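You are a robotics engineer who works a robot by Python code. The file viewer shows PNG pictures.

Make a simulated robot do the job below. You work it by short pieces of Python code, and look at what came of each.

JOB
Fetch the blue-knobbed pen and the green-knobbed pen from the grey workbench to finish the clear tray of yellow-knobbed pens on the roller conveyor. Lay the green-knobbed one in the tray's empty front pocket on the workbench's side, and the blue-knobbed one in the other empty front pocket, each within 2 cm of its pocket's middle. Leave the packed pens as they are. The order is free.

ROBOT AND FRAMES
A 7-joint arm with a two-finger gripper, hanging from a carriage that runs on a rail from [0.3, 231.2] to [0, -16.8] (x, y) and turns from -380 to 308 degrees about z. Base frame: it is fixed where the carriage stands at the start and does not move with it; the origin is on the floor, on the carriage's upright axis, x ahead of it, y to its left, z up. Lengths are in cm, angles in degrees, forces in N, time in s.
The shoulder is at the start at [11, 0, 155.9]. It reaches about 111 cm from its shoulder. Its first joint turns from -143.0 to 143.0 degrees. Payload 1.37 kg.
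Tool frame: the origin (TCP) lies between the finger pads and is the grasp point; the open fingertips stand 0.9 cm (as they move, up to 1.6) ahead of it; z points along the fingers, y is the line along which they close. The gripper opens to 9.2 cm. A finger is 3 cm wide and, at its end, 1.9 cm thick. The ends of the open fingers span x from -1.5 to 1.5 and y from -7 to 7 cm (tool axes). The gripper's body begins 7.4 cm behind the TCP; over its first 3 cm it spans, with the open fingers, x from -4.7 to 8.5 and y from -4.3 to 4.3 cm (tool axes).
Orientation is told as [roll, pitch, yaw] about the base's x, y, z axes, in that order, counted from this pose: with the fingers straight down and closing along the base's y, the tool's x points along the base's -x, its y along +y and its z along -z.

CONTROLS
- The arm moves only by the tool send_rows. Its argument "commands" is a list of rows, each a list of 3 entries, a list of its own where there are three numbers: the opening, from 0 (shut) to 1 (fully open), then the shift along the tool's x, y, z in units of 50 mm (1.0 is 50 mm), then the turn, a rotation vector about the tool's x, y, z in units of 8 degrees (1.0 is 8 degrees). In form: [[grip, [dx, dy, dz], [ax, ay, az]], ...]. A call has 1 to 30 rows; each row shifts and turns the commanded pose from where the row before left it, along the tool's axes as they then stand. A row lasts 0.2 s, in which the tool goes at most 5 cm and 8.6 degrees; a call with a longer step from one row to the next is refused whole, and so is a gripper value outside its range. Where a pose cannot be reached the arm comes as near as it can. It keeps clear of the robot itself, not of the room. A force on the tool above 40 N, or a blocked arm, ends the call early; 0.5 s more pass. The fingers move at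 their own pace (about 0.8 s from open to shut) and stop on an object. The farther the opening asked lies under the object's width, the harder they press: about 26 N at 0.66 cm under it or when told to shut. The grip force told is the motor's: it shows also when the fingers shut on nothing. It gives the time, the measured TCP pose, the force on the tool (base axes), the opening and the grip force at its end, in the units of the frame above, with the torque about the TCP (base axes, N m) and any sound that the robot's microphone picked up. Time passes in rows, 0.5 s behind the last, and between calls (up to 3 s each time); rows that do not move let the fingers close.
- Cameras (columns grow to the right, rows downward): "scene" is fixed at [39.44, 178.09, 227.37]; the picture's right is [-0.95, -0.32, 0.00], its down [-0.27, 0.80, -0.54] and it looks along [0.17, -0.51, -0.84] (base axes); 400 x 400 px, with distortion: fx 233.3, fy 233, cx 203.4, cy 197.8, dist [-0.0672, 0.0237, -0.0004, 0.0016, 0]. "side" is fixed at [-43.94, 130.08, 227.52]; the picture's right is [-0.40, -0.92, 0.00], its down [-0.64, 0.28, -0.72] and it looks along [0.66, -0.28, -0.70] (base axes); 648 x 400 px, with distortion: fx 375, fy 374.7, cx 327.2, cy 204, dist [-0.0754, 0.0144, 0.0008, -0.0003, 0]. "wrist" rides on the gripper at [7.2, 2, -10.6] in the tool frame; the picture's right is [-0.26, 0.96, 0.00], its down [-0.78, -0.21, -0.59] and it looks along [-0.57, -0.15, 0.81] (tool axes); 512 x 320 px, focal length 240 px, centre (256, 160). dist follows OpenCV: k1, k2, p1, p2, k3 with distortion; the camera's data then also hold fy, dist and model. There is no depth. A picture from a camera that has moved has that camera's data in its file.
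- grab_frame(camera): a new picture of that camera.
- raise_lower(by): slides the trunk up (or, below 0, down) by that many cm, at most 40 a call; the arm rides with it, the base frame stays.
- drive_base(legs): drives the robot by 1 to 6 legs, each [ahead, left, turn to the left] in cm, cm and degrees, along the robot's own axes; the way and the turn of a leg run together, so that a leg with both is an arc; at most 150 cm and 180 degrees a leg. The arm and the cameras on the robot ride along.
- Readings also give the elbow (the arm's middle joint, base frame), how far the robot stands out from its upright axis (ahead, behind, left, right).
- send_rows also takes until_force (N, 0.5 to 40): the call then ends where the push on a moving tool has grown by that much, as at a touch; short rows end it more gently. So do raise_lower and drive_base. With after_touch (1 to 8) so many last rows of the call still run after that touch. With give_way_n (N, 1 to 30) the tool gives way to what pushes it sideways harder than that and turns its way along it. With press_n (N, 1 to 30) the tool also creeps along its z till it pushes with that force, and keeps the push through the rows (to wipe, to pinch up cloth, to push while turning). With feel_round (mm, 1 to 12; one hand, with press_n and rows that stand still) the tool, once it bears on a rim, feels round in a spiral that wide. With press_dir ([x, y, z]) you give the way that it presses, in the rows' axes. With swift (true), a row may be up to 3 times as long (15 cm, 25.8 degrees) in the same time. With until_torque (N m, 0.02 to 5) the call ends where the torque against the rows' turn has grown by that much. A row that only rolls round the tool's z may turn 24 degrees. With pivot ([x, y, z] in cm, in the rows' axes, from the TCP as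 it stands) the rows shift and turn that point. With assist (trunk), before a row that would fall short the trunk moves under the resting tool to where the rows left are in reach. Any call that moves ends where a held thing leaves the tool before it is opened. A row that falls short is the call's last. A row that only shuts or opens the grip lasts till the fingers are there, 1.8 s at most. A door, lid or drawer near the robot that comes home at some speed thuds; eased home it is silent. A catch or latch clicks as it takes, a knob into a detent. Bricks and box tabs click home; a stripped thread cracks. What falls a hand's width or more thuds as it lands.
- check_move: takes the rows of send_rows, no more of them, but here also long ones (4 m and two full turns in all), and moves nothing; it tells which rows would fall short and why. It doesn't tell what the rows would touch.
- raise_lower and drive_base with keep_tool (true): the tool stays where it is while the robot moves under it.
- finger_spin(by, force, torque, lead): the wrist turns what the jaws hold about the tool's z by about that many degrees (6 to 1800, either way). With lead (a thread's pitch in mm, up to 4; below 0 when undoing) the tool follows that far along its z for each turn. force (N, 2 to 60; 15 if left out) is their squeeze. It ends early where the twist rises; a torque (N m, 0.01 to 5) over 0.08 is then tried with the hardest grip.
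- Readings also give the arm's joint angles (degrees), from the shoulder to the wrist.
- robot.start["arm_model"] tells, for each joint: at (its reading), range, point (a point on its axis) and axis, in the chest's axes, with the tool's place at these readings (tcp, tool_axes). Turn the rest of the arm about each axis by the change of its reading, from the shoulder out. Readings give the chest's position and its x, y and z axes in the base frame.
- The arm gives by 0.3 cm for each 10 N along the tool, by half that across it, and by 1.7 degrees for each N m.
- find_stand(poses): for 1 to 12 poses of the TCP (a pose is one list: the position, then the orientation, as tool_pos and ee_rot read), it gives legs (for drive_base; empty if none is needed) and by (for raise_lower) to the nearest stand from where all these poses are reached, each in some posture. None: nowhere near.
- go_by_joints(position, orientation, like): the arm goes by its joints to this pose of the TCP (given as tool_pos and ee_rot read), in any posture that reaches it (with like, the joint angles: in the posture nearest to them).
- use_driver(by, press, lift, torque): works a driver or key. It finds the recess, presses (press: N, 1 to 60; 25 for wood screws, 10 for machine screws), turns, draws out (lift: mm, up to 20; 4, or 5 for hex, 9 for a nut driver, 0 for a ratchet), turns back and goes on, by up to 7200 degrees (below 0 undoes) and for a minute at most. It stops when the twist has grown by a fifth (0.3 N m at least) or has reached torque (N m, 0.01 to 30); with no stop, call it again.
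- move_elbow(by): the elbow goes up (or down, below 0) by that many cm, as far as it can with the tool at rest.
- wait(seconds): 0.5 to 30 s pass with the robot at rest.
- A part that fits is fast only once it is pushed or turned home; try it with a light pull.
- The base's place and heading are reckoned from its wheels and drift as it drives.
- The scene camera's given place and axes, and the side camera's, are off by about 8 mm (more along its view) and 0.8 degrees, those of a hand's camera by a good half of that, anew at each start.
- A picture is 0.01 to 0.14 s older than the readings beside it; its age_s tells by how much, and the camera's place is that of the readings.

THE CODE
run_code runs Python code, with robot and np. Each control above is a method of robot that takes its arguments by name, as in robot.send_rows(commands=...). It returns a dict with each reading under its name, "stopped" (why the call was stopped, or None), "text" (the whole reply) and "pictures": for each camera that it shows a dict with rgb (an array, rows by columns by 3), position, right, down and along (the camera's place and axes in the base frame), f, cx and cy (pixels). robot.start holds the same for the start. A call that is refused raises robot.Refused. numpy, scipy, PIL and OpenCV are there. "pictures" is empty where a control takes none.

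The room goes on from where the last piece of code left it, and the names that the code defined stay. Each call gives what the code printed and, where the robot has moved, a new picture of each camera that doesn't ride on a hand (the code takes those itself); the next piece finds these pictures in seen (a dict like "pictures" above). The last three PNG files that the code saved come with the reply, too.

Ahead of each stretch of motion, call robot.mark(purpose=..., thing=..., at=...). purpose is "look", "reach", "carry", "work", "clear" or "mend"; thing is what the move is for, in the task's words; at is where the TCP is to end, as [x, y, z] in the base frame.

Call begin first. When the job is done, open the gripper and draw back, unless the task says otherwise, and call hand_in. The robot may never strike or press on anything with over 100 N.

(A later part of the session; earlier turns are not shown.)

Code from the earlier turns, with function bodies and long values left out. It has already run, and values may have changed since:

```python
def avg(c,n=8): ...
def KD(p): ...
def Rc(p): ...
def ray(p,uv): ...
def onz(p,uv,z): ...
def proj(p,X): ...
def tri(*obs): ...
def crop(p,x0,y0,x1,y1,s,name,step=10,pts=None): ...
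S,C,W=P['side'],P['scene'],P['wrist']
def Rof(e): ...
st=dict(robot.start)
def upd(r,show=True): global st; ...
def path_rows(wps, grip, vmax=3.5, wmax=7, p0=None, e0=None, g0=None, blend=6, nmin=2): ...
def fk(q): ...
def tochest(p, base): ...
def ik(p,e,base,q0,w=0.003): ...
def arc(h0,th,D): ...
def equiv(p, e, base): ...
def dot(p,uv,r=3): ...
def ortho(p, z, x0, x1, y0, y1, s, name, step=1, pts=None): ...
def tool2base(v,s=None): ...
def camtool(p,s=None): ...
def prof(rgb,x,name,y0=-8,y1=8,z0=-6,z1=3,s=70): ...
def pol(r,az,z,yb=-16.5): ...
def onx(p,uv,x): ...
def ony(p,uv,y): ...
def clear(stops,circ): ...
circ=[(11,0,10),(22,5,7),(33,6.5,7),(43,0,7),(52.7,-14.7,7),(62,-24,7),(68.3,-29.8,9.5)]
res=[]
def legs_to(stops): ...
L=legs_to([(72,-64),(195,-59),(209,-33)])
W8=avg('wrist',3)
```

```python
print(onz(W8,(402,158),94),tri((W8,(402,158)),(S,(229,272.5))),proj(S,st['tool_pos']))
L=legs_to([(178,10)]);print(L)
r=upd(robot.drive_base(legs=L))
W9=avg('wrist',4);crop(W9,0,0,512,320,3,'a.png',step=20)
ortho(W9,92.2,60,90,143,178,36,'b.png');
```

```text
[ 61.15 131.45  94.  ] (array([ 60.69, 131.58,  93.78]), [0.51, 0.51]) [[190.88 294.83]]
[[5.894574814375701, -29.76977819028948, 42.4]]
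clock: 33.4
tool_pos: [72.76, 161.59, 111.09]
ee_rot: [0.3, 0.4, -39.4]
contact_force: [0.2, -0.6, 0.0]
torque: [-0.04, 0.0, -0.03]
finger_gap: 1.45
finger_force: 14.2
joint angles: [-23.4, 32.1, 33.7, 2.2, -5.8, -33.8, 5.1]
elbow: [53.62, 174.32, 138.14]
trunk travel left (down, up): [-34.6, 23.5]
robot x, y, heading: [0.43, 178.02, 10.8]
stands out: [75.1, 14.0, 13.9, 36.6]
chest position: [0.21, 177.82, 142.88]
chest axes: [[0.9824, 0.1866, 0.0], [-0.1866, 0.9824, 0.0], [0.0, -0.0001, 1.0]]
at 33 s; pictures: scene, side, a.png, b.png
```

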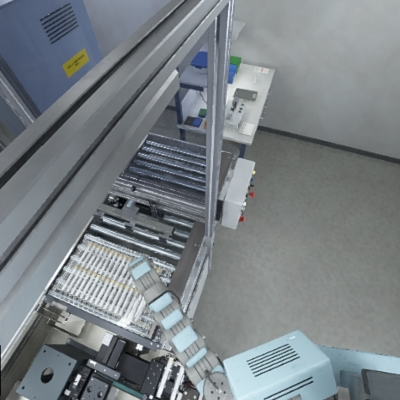

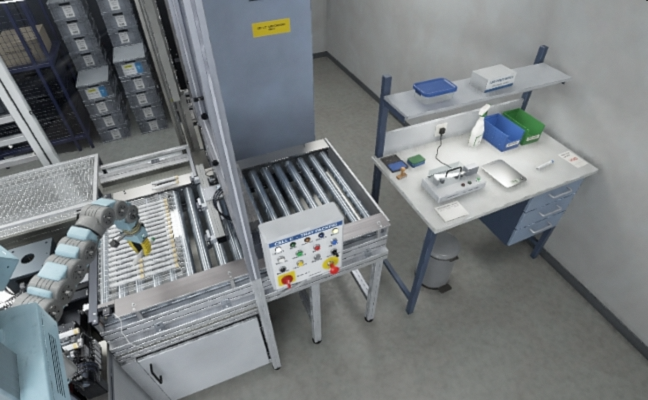

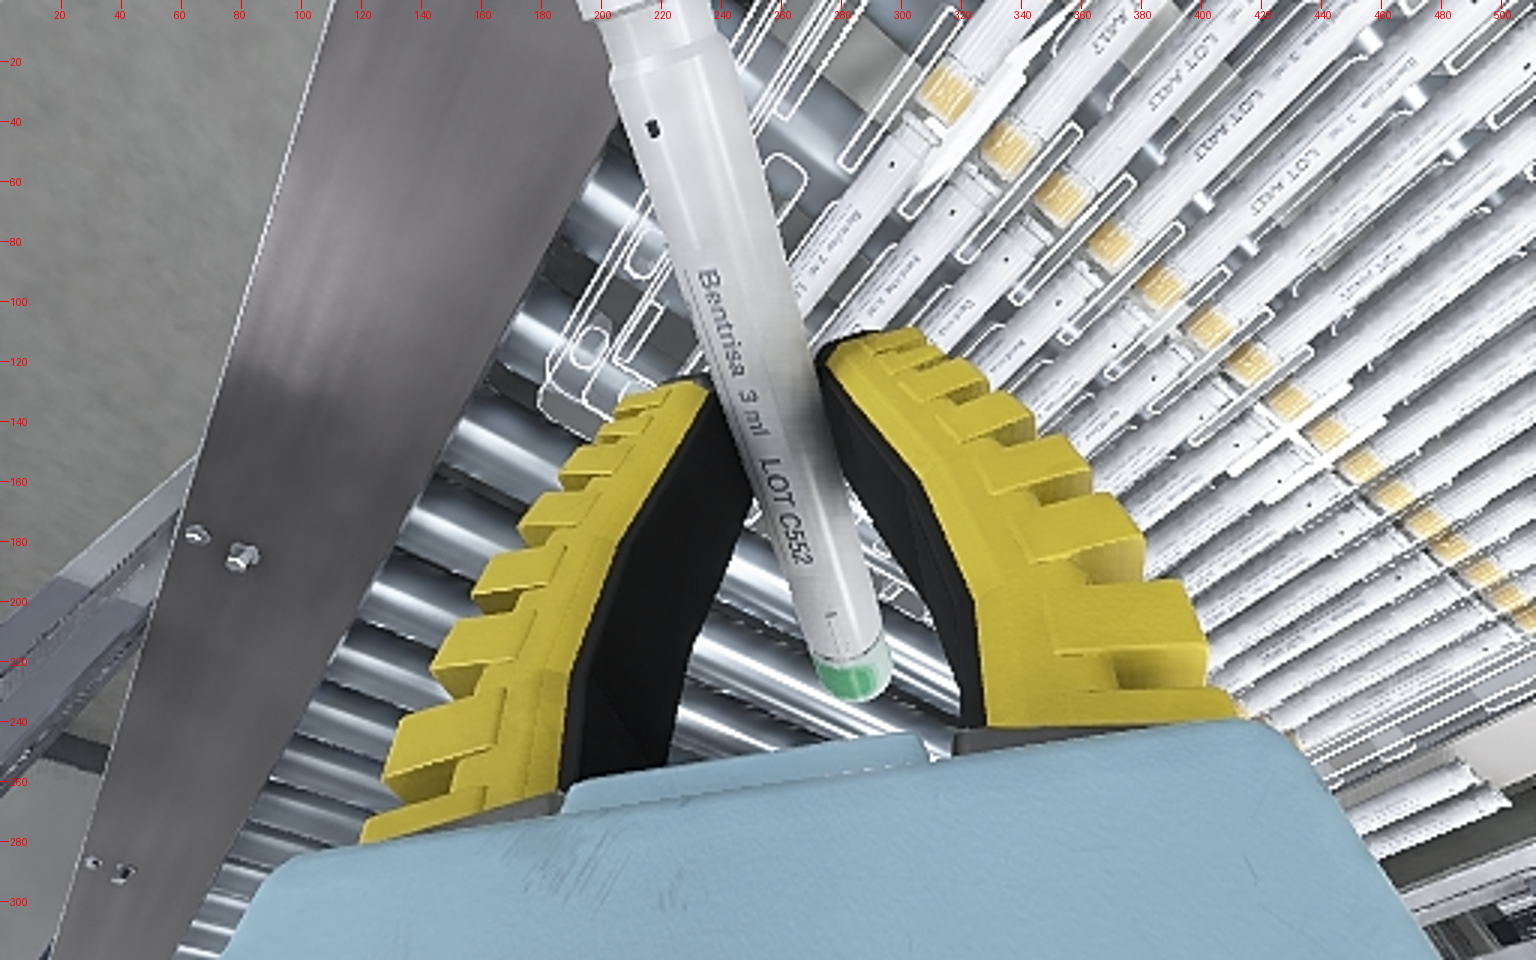

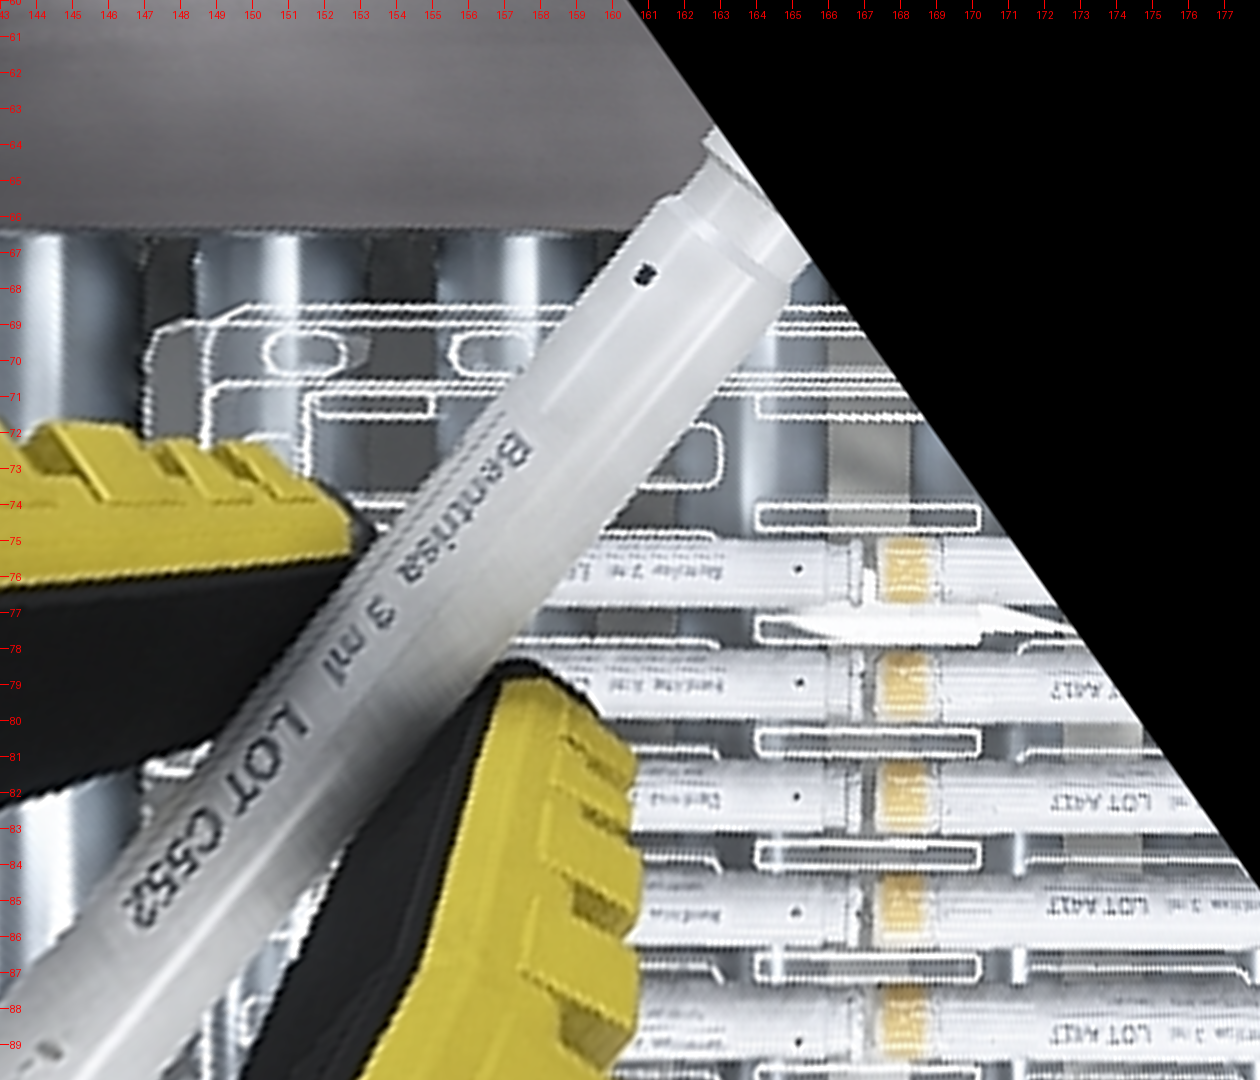

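```python
S9=dict(st)
robot.mark(purpose='carry',thing='green-knobbed pen',at=[72.55,159.1,94])
rows=path_rows([([72.55,159.1,98],[0,0,-90])],0.11,vmax=3)
c=robot.check_move(commands=rows)['text'];print(c)
if 'every row' in c:
    r=upd(robot.send_rows(commands=rows))
    W10=avg('wrist',4);S10=dict(st);crop(W10,0,0,512,320,3,'a.png',step=20)
    ortho(W10,92.2,62,88,143,170,44,'b.png');
```

```text
every row is in reach
clock: 36.5
tool_pos: [72.66, 159.19, 98.09]
ee_rot: [0.1, -0.2, -90.1]
contact_force: [0.1, -0.4, -1.1]
torque: [0.0, -0.03, 0.0]
finger_gap: 1.45
finger_force: 13.9
joint angles: [-14.0, 29.8, 29.3, -2.3, 0.4, -26.8, 56.2]
elbow: [54.97, 170.69, 131.59]
joints allow a turn about the tool's z of: [110.0, -240.0]
trunk travel left (down, up): [-34.6, 23.5]
robot x, y, heading: [0.43, 177.98, 10.8]
stands out: [74.5, 14.0, 10.7, 38.8]
chest position: [0.21, 177.78, 142.88]
chest axes: [[0.9824, 0.187, 0.0], [-0.187, 0.9824, 0.0], [0.0, 0.0, 1.0]]
at 37 s; pictures: scene, side, a.png, b.png
```

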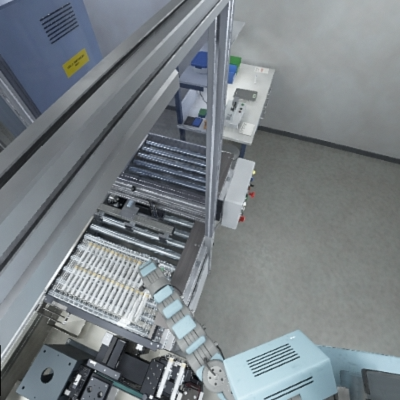

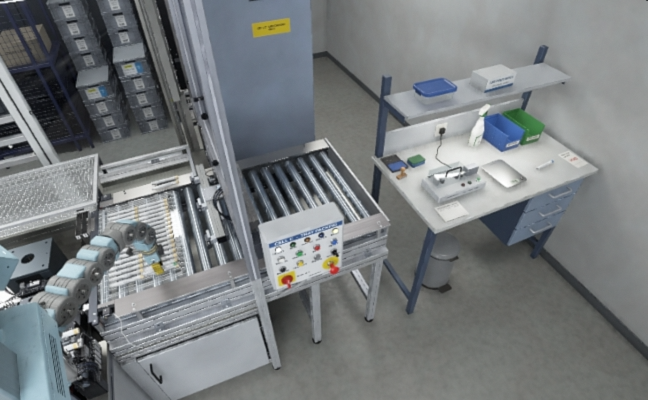

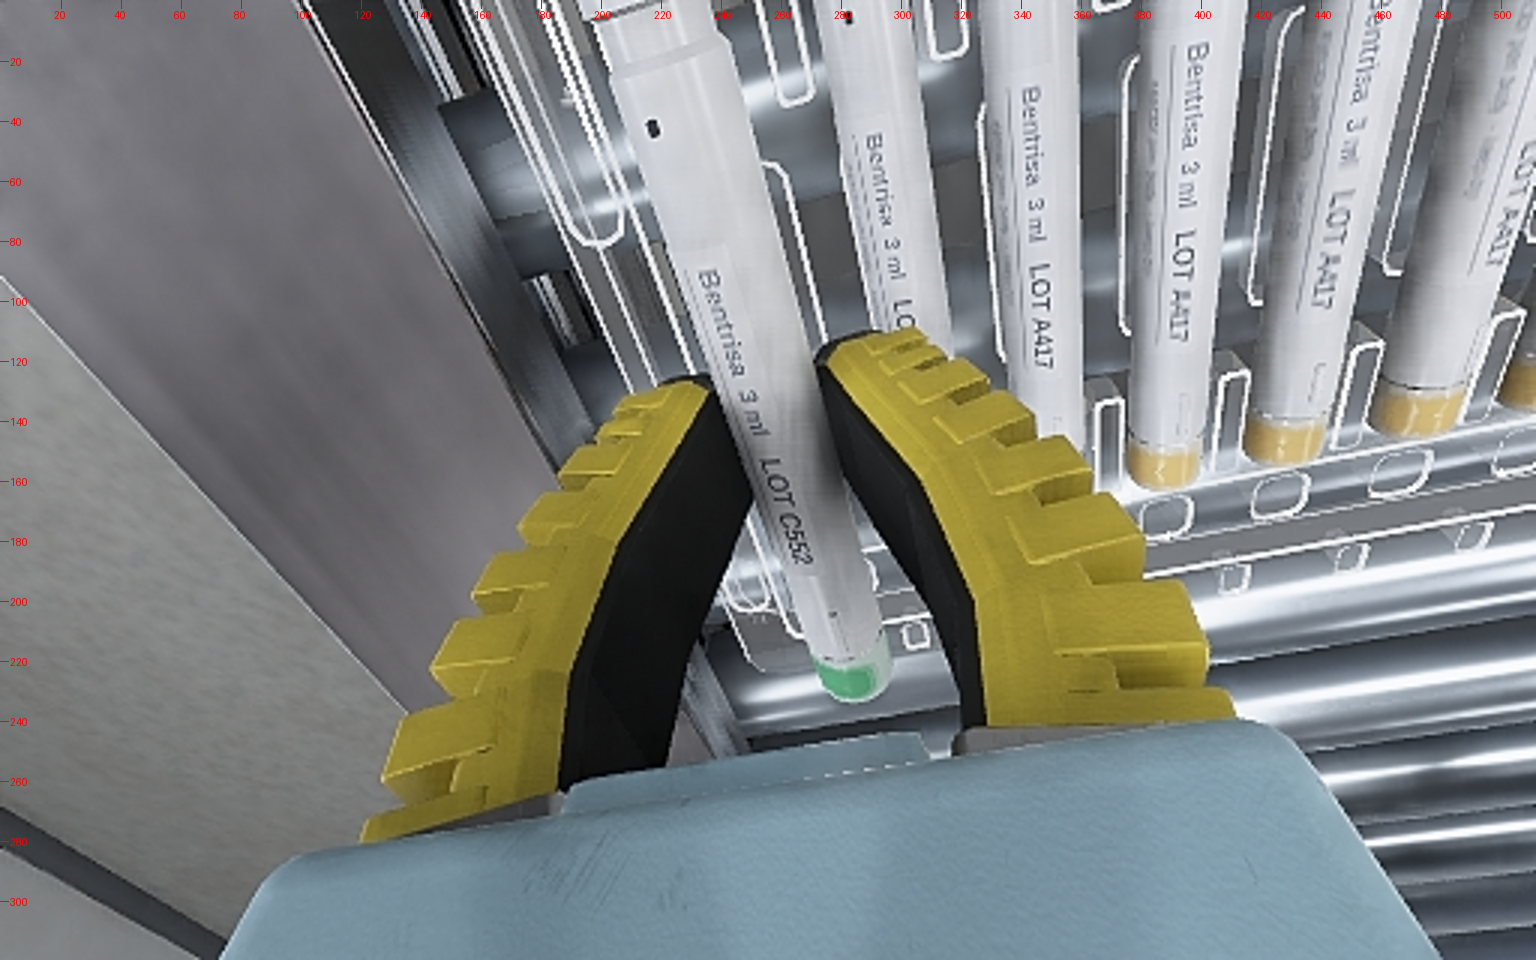

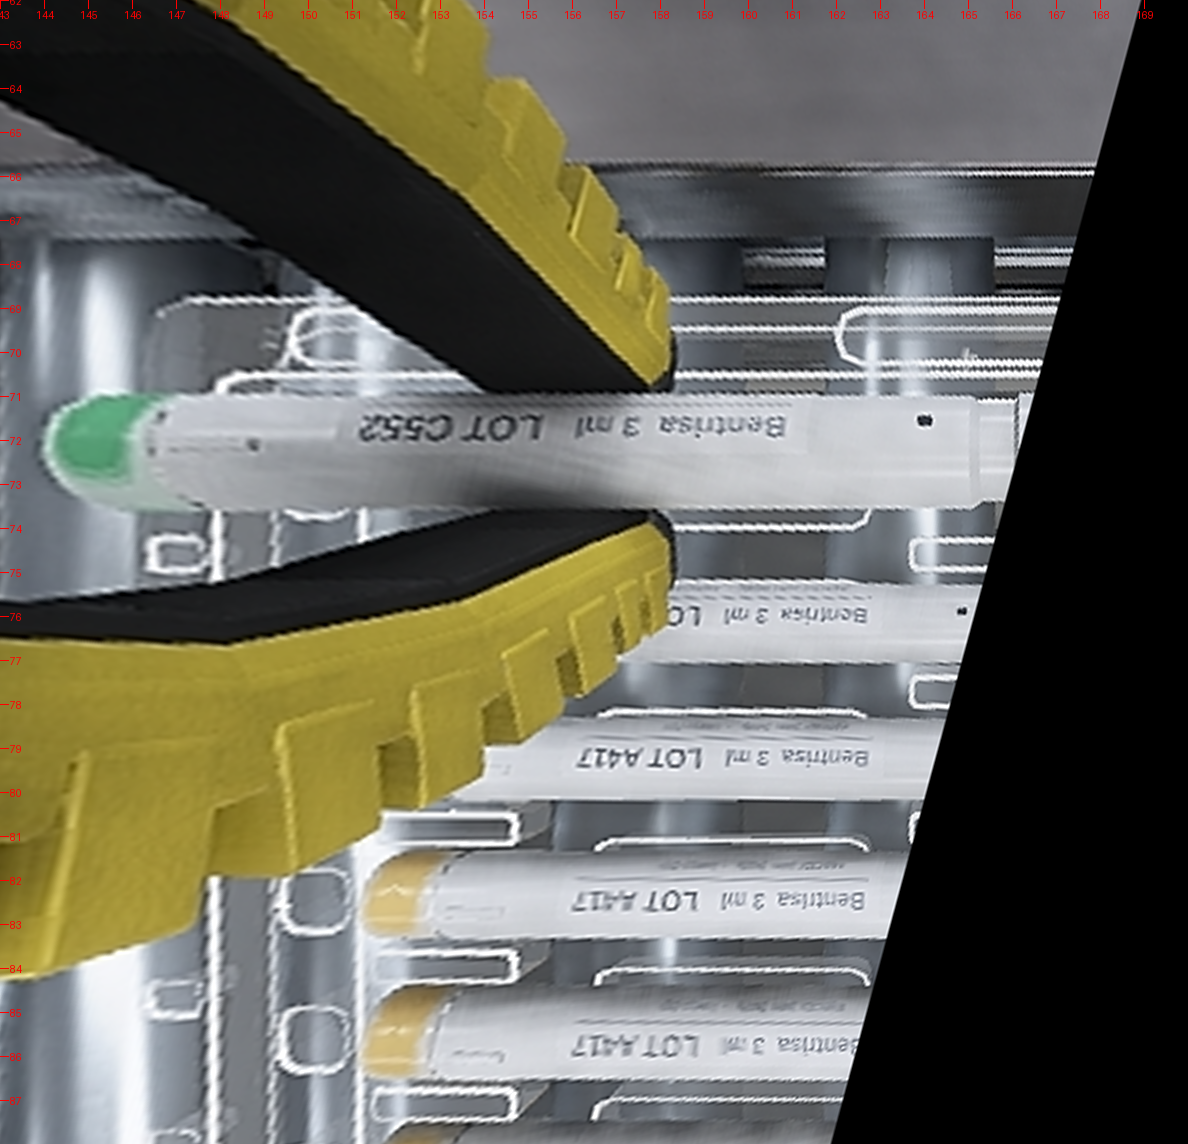

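```python
dz=[0.5,0.5,0.5,0.5,0.45,0.35,0.25,0.15,0.1,0.1]
rows=[[0.11,[0.001,0,d/5],[0,0,0]] for d in dz];print(sum(dz))
r=upd(robot.send_rows(commands=rows,until_force=2.5))
W11=avg('wrist',4);S11=dict(st);crop(W11,100,0,430,290,4,'a.png',step=20)
ortho(W11,92.3,66,86,146,168,54,'b.png');print(W11['position'])
```

```text
3.4
clock: 38.8
tool_pos: [72.58, 159.18, 95.09]
ee_rot: [0.1, -0.2, -90.0]
contact_force: [0.9, -0.7, 0.5]
torque: [-0.02, -0.02, -0.02]
finger_gap: 1.45
finger_force: 14.4
joint angles: [-11.6, 29.1, 27.5, -3.0, 2.2, -25.5, 56.8]
elbow: [54.95, 170.39, 129.97]
joints allow a turn about the tool's z of: [110.0, -240.0]
trunk travel left (down, up): [-34.6, 23.5]
robot x, y, heading: [0.43, 177.98, 10.8]
stands out: [74.5, 14.0, 10.1, 38.6]
chest position: [0.21, 177.78, 142.88]
chest axes: [[0.9824, 0.187, 0.0], [-0.187, 0.9824, 0.0], [0.0, 0.0, 1.0]]
stopped in row 9: the force on the tool changed by as much as was asked; the commanded pose now lies on the row's line, as far along as the tool got
[ 74.64 166.45 105.8 ]
at 39 s; pictures: scene, side, a.png, b.png
```

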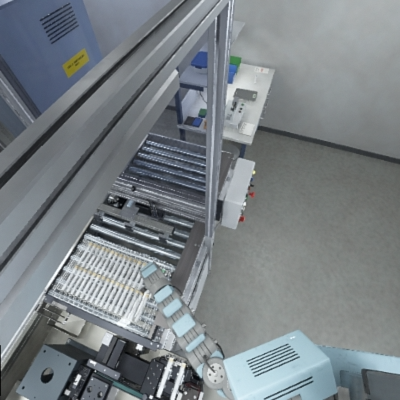

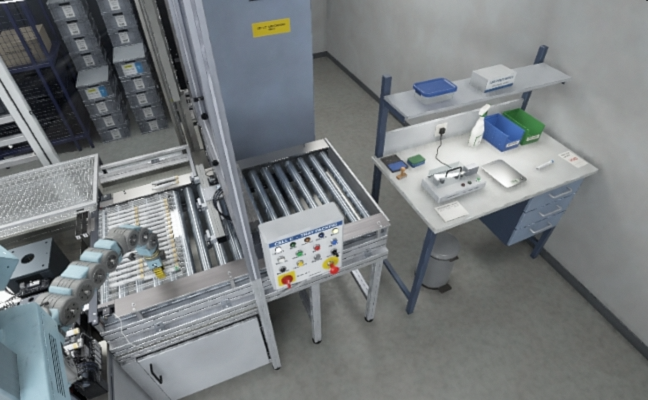

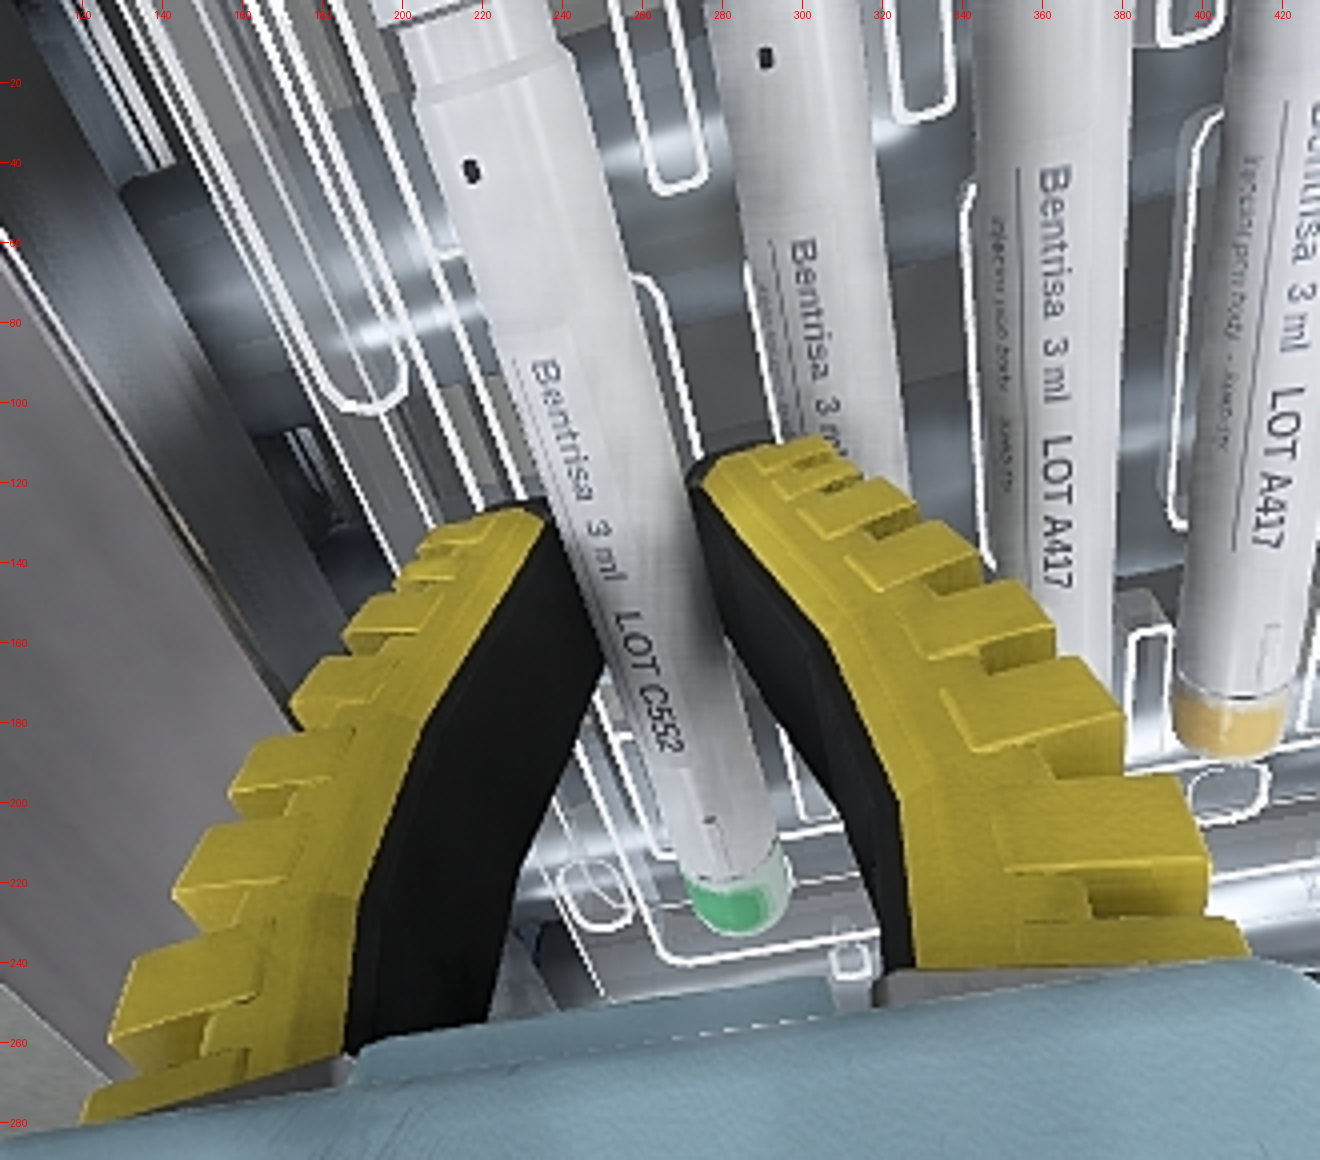

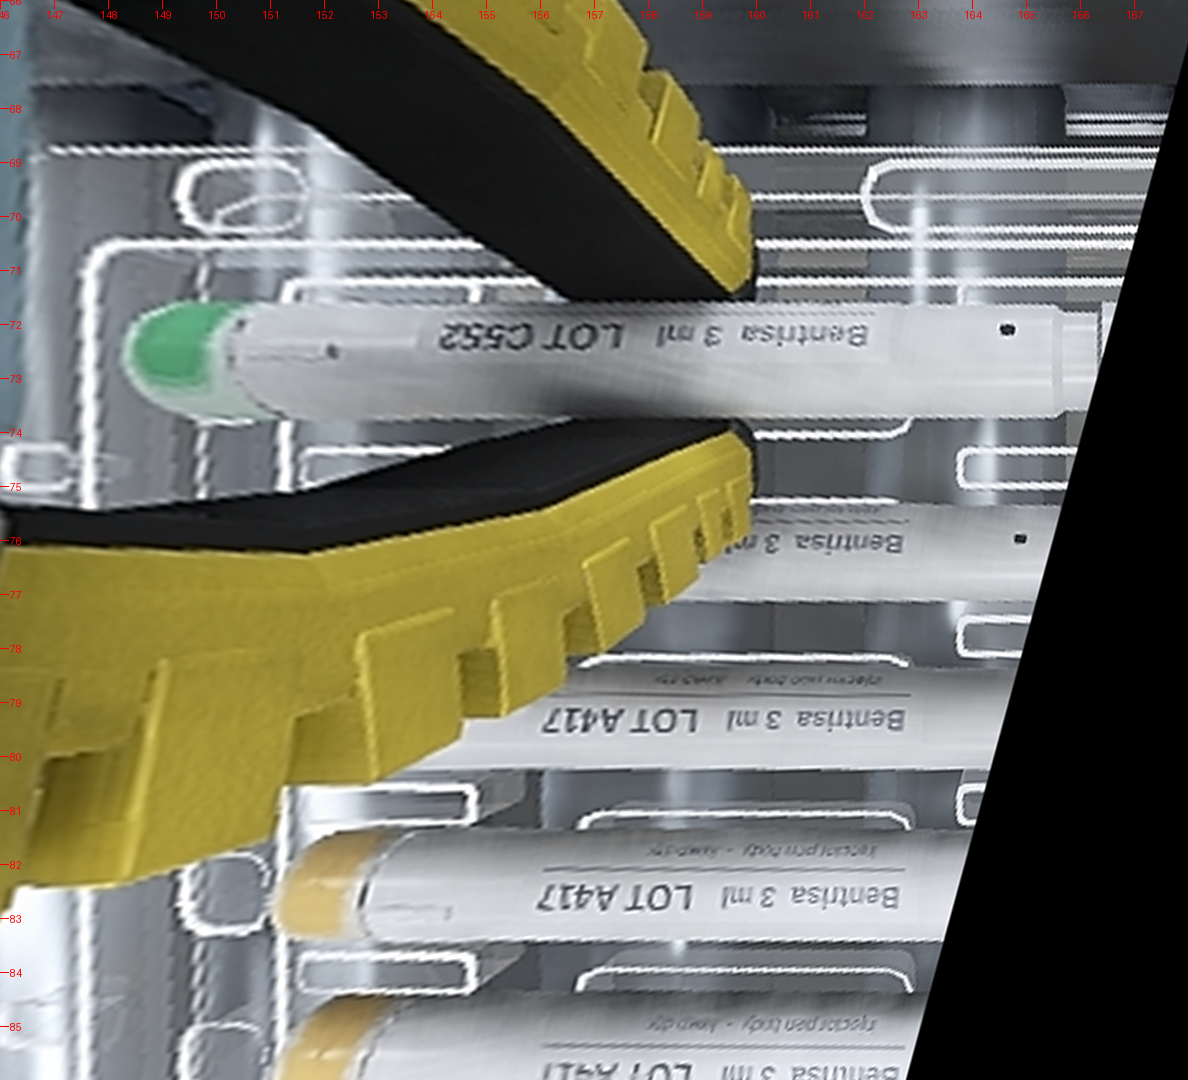

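```python
robot.mark(purpose='clear',thing='green-knobbed pen',at=[72.6,159.2,95.25])
r=upd(robot.send_rows(commands=[[0.26,[0,0,-0.025],[0,0,0]],[0.26,[0,0,0],[0,0,0]]]))
W12=avg('wrist',4);S12=dict(st);crop(W12,100,0,430,290,4,'a.png',step=20)
ortho(W12,92.4,66,86,146,168,54,'b.png');
```

```text
clock: 39.4
tool_pos: [72.61, 158.96, 95.31]
ee_rot: [0.1, -0.2, -90.0]
contact_force: [-0.2, 0.7, 1.2]
torque: [0.03, -0.01, 0.01]
finger_gap: 2.47
finger_force: 3.0
joint angles: [-11.7, 29.2, 27.7, -3.0, 2.1, -25.5, 56.7]
elbow: [55.01, 170.41, 130.2]
joints allow a turn about the tool's z of: [110.0, -240.0]
trunk travel left (down, up): [-34.6, 23.5]
robot x, y, heading: [0.43, 177.98, 10.8]
stands out: [74.4, 14.0, 10.2, 38.7]
chest position: [0.21, 177.78, 142.88]
chest axes: [[0.9824, 0.187, 0.0001], [-0.187, 0.9824, 0.0], [-0.0001, -0.0001, 1.0]]
at 39 s; pictures: scene, side, a.png, b.png
```

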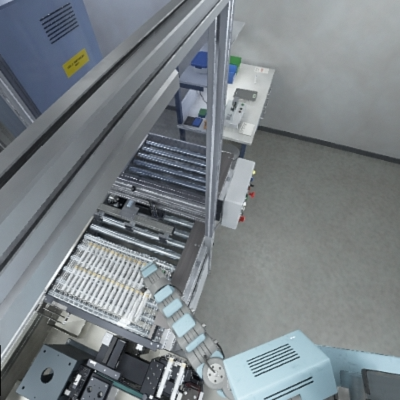

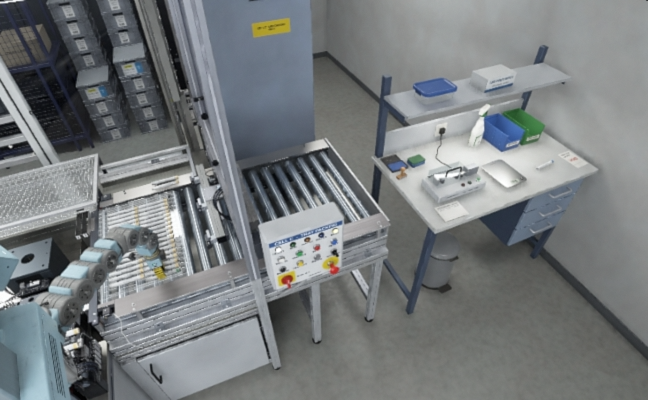

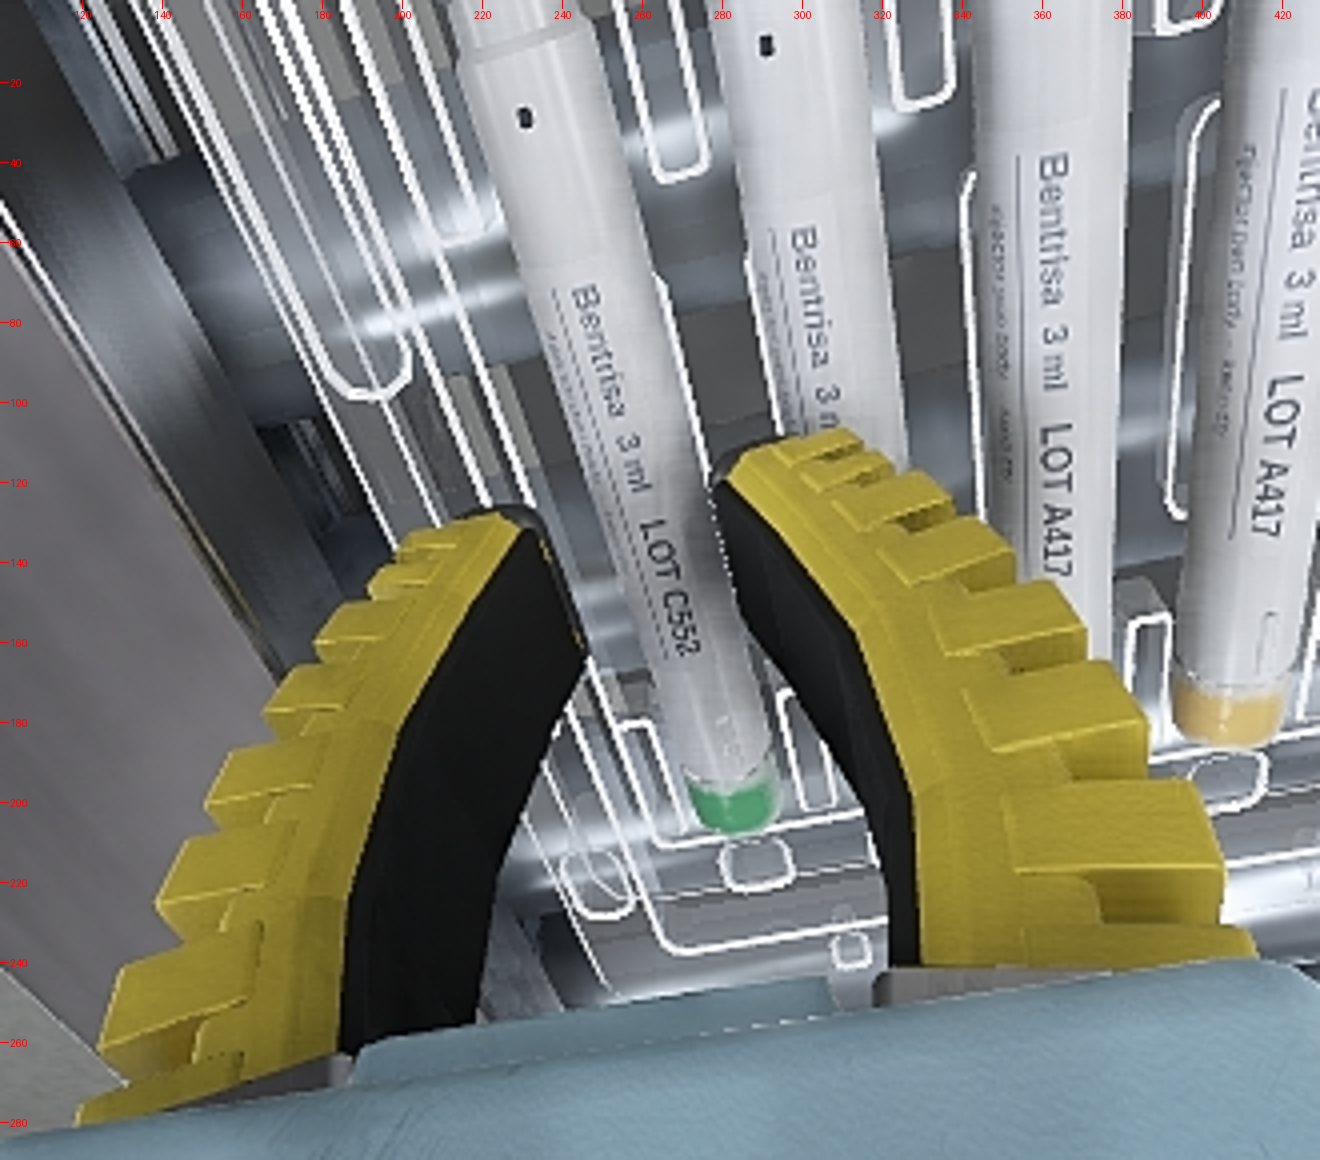

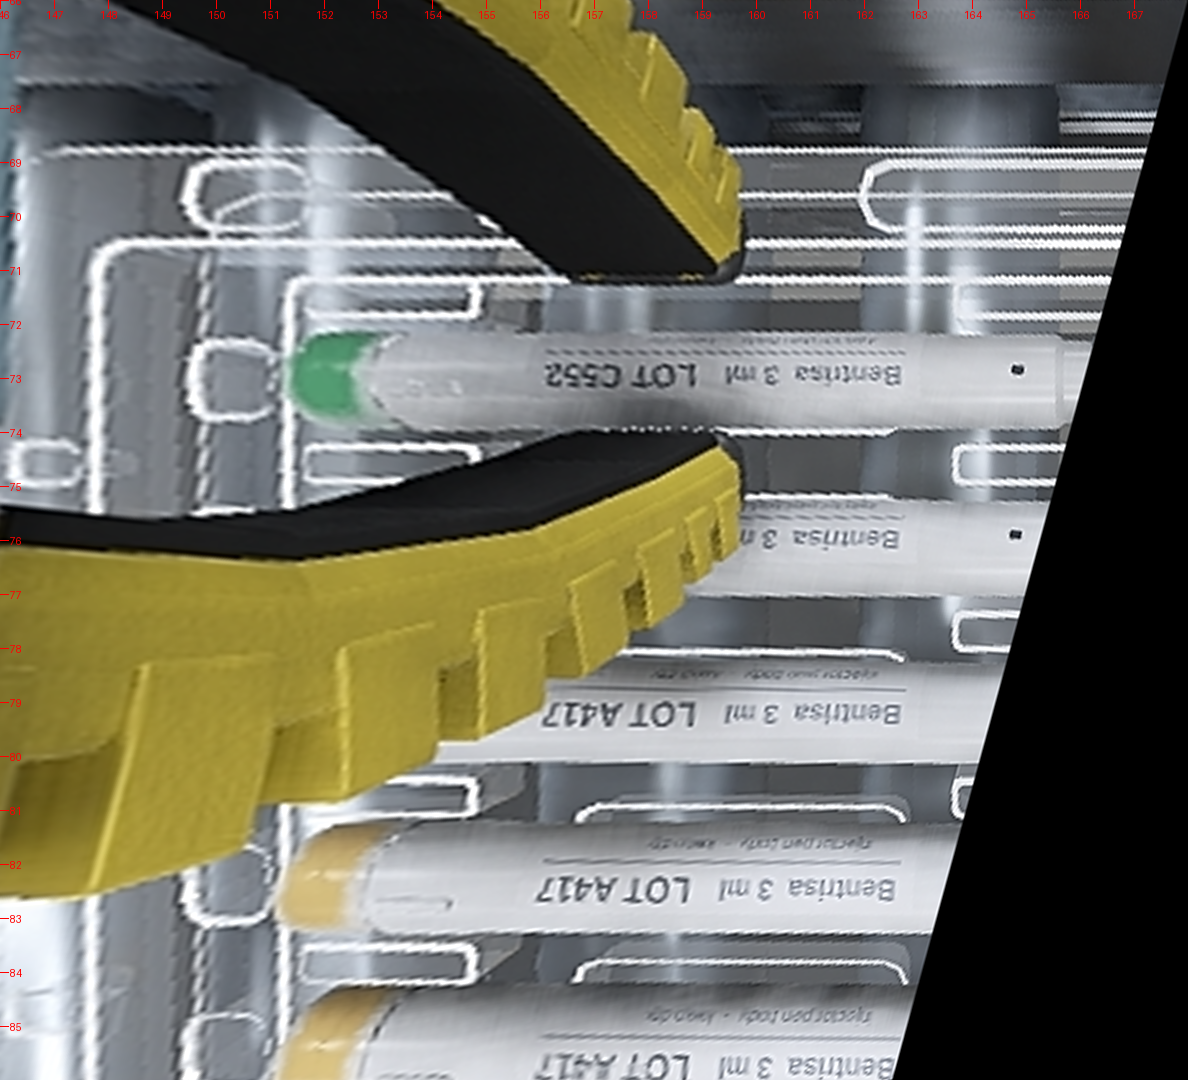

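```python
robot.mark(purpose='clear',thing='green-knobbed pen',at=[73.4,163.8,107])
rows=path_rows([([72.6,159.2,98.5],[0,0,-90]),([73.4,163.8,107],[0,0,-63])],0.36,g0=0.26,blend=1.5,vmax=3)
rows[0][0]=0.26;rows[1][0]=0.26
for x in rows[2:]: x[0]=0.36
c=robot.check_move(commands=rows)['text'];print(c)
if 'every row' in c:
    r=upd(robot.send_rows(commands=rows))
    W13=avg('wrist',4);S13=dict(st);crop(W13,0,0,512,320,3,'a.png',step=20)
    for h in (-10,-15,-20):
      for yb in (-16.5,-15):
        b=(yb,h,142.9)
        rows=path_rows([equiv([63.8,-59.55,95],[0,0,-84.5],b),equiv([63.8,-59.55,91.3],[0,0,-84.5],b)],.36,blend=.1)
        print(h,yb,robot.check_move(commands=rows)['text'][:150])
    circ2=[(11,0,10),(22,5.5,7),(33,7,7),(43,1,7),(53,-13,7),(62.7,-22,7),(69.3,-27.4,9.5)]
    print(clear([(178,10.8),(209,-34),(195,-60),(72,-65),(-16.6,-11)],circ2))
```

```text
every row is in reach
clock: 41.3
tool_pos: [73.36, 163.78, 106.84]
ee_rot: [-0.2, 0.2, -63.1]
contact_force: [0.0, -0.5, 0.2]
torque: [-0.01, -0.05, 0.01]
finger_gap: 3.39
finger_force: 2.6
joint angles: [-25.5, 32.2, 33.9, 0.0, -6.0, -30.9, 31.4]
elbow: [54.35, 175.59, 136.5]
joints allow a turn about the tool's z of: [140.0, -200.0]
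trunk travel left (down, up): [-34.6, 23.5]
robot x, y, heading: [0.43, 177.98, 10.8]
stands out: [76.1, 14.0, 14.5, 34.2]
chest position: [0.21, 177.77, 142.88]
chest axes: [[0.9824, 0.187, 0.0], [-0.187, 0.9824, -0.0001], [-0.0001, 0.0001, 1.0]]
-10 -16.5 every row is in reach
-10 -15 every row is in reach
-15 -16.5 every row is in reach
-15 -15 every row is in reach
-20 -16.5 every row is in reach
-20 -15 every row is in reach
({'post': 11.9, 'box': 9.7, 'estop': 6.0, 'glass': 13.5}, [(42, 148), (11, 121), (4, -2), (63, -57)])
at 41 s; pictures: scene, side, a.png
```

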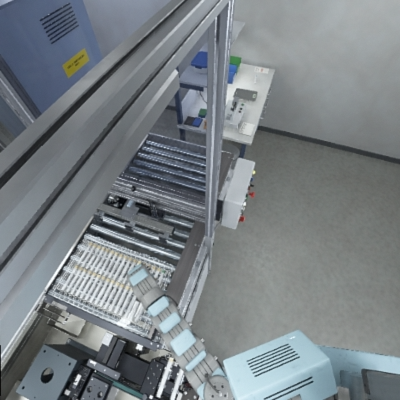

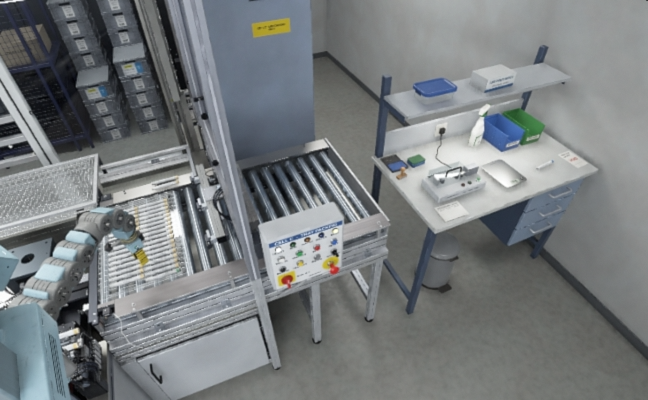

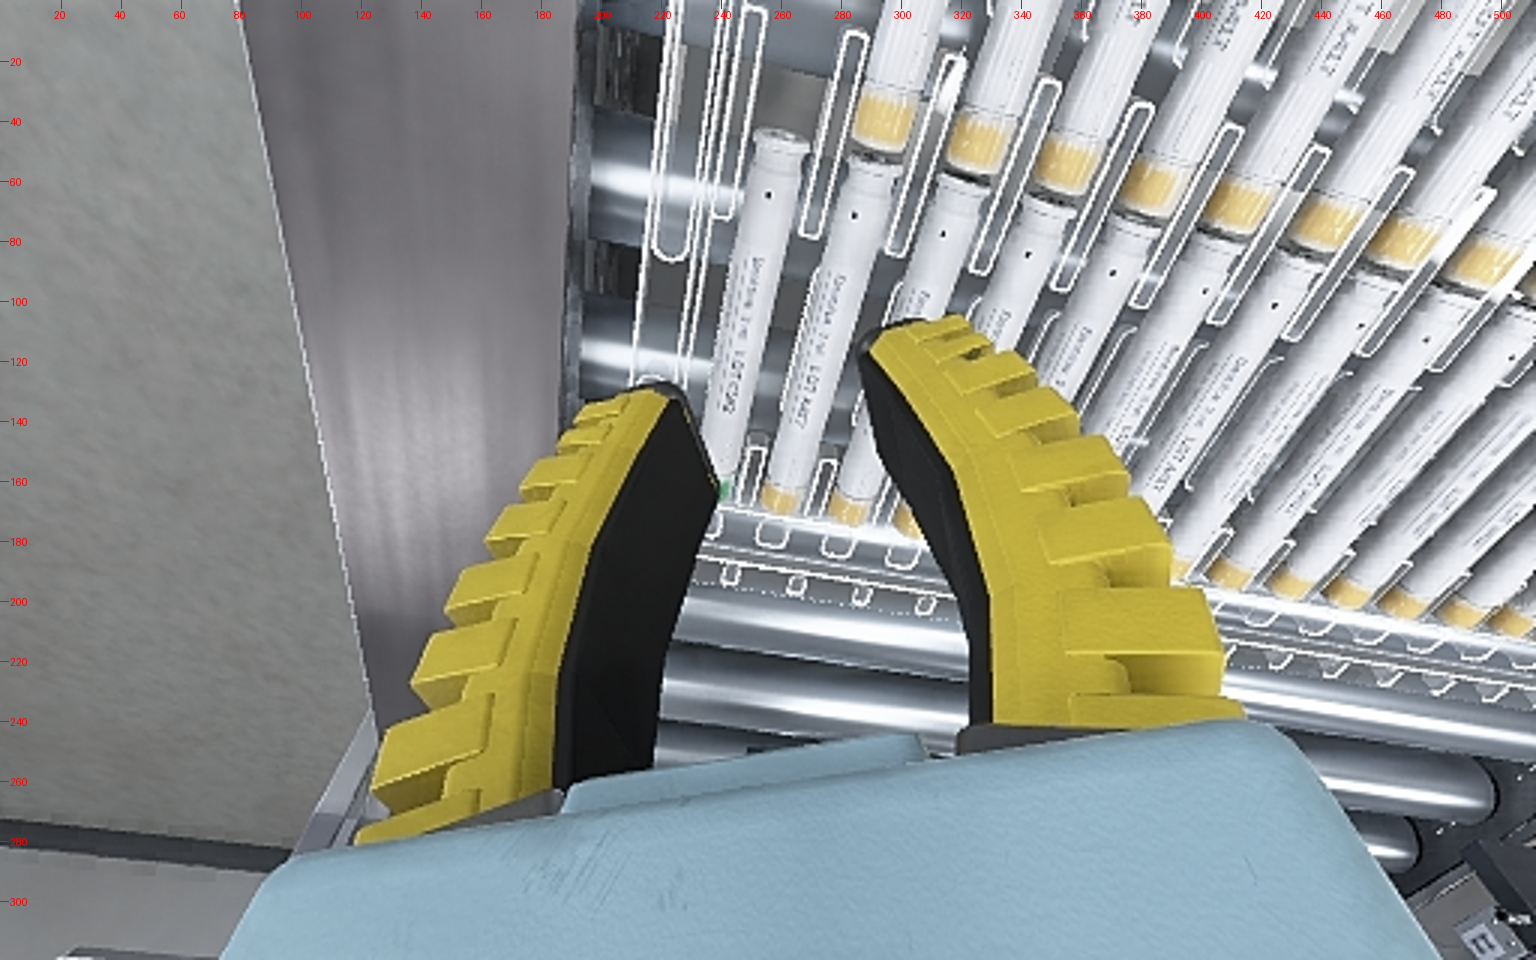

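```python
robot.mark(purpose='reach',thing='blue-knobbed pen',at=[63.8,-59.55,91.5])
L=legs_to([(209,-34),(195,-60),(72,-65),(-16.4,-10.5)]);print(L)
r=upd(robot.drive_base(legs=L))
W14=avg('wrist',4);S14=dict(st);crop(W14,0,0,512,320,3,'a.png',step=20)
ortho(W14,90.85,54,74,-72,-46,44,'b.png');print(W14['position'])
```

```text
[[-6.399210215981012, 31.174521343931612, -44.8], [10.327333130926716, -9.630393944158454, -26.0], [109.13695941262114, -56.81310506761382, -5.0], [56.215466644913214, -72.60328123501603, 54.5]]
clock: 55.4
tool_pos: [61.93, -57.58, 106.78]
ee_rot: [-0.2, 0.2, -86.0]
contact_force: [-0.1, -0.7, -0.7]
torque: [0.04, -0.02, 0.0]
finger_gap: 3.39
finger_force: 2.8
joint angles: [-25.4, 32.1, 33.9, 0.0, -6.0, -30.9, 31.5]
elbow: [48.93, -39.47, 136.45]
trunk travel left (down, up): [-34.6, 23.5]
robot x, y, heading: [0.42, -16.46, -12.0]
stands out: [76.1, 14.0, 14.5, 34.2]
chest position: [-0.01, -16.39, 143.01]
chest axes: [[0.9779, -0.2091, 0.0], [0.2091, 0.9779, 0.0], [0.0, 0.0, 1.0]]
cut short: leg 4
[ 63.36 -50.39 117.56]
at 55 s; pictures: scene, side, a.png, b.png
```

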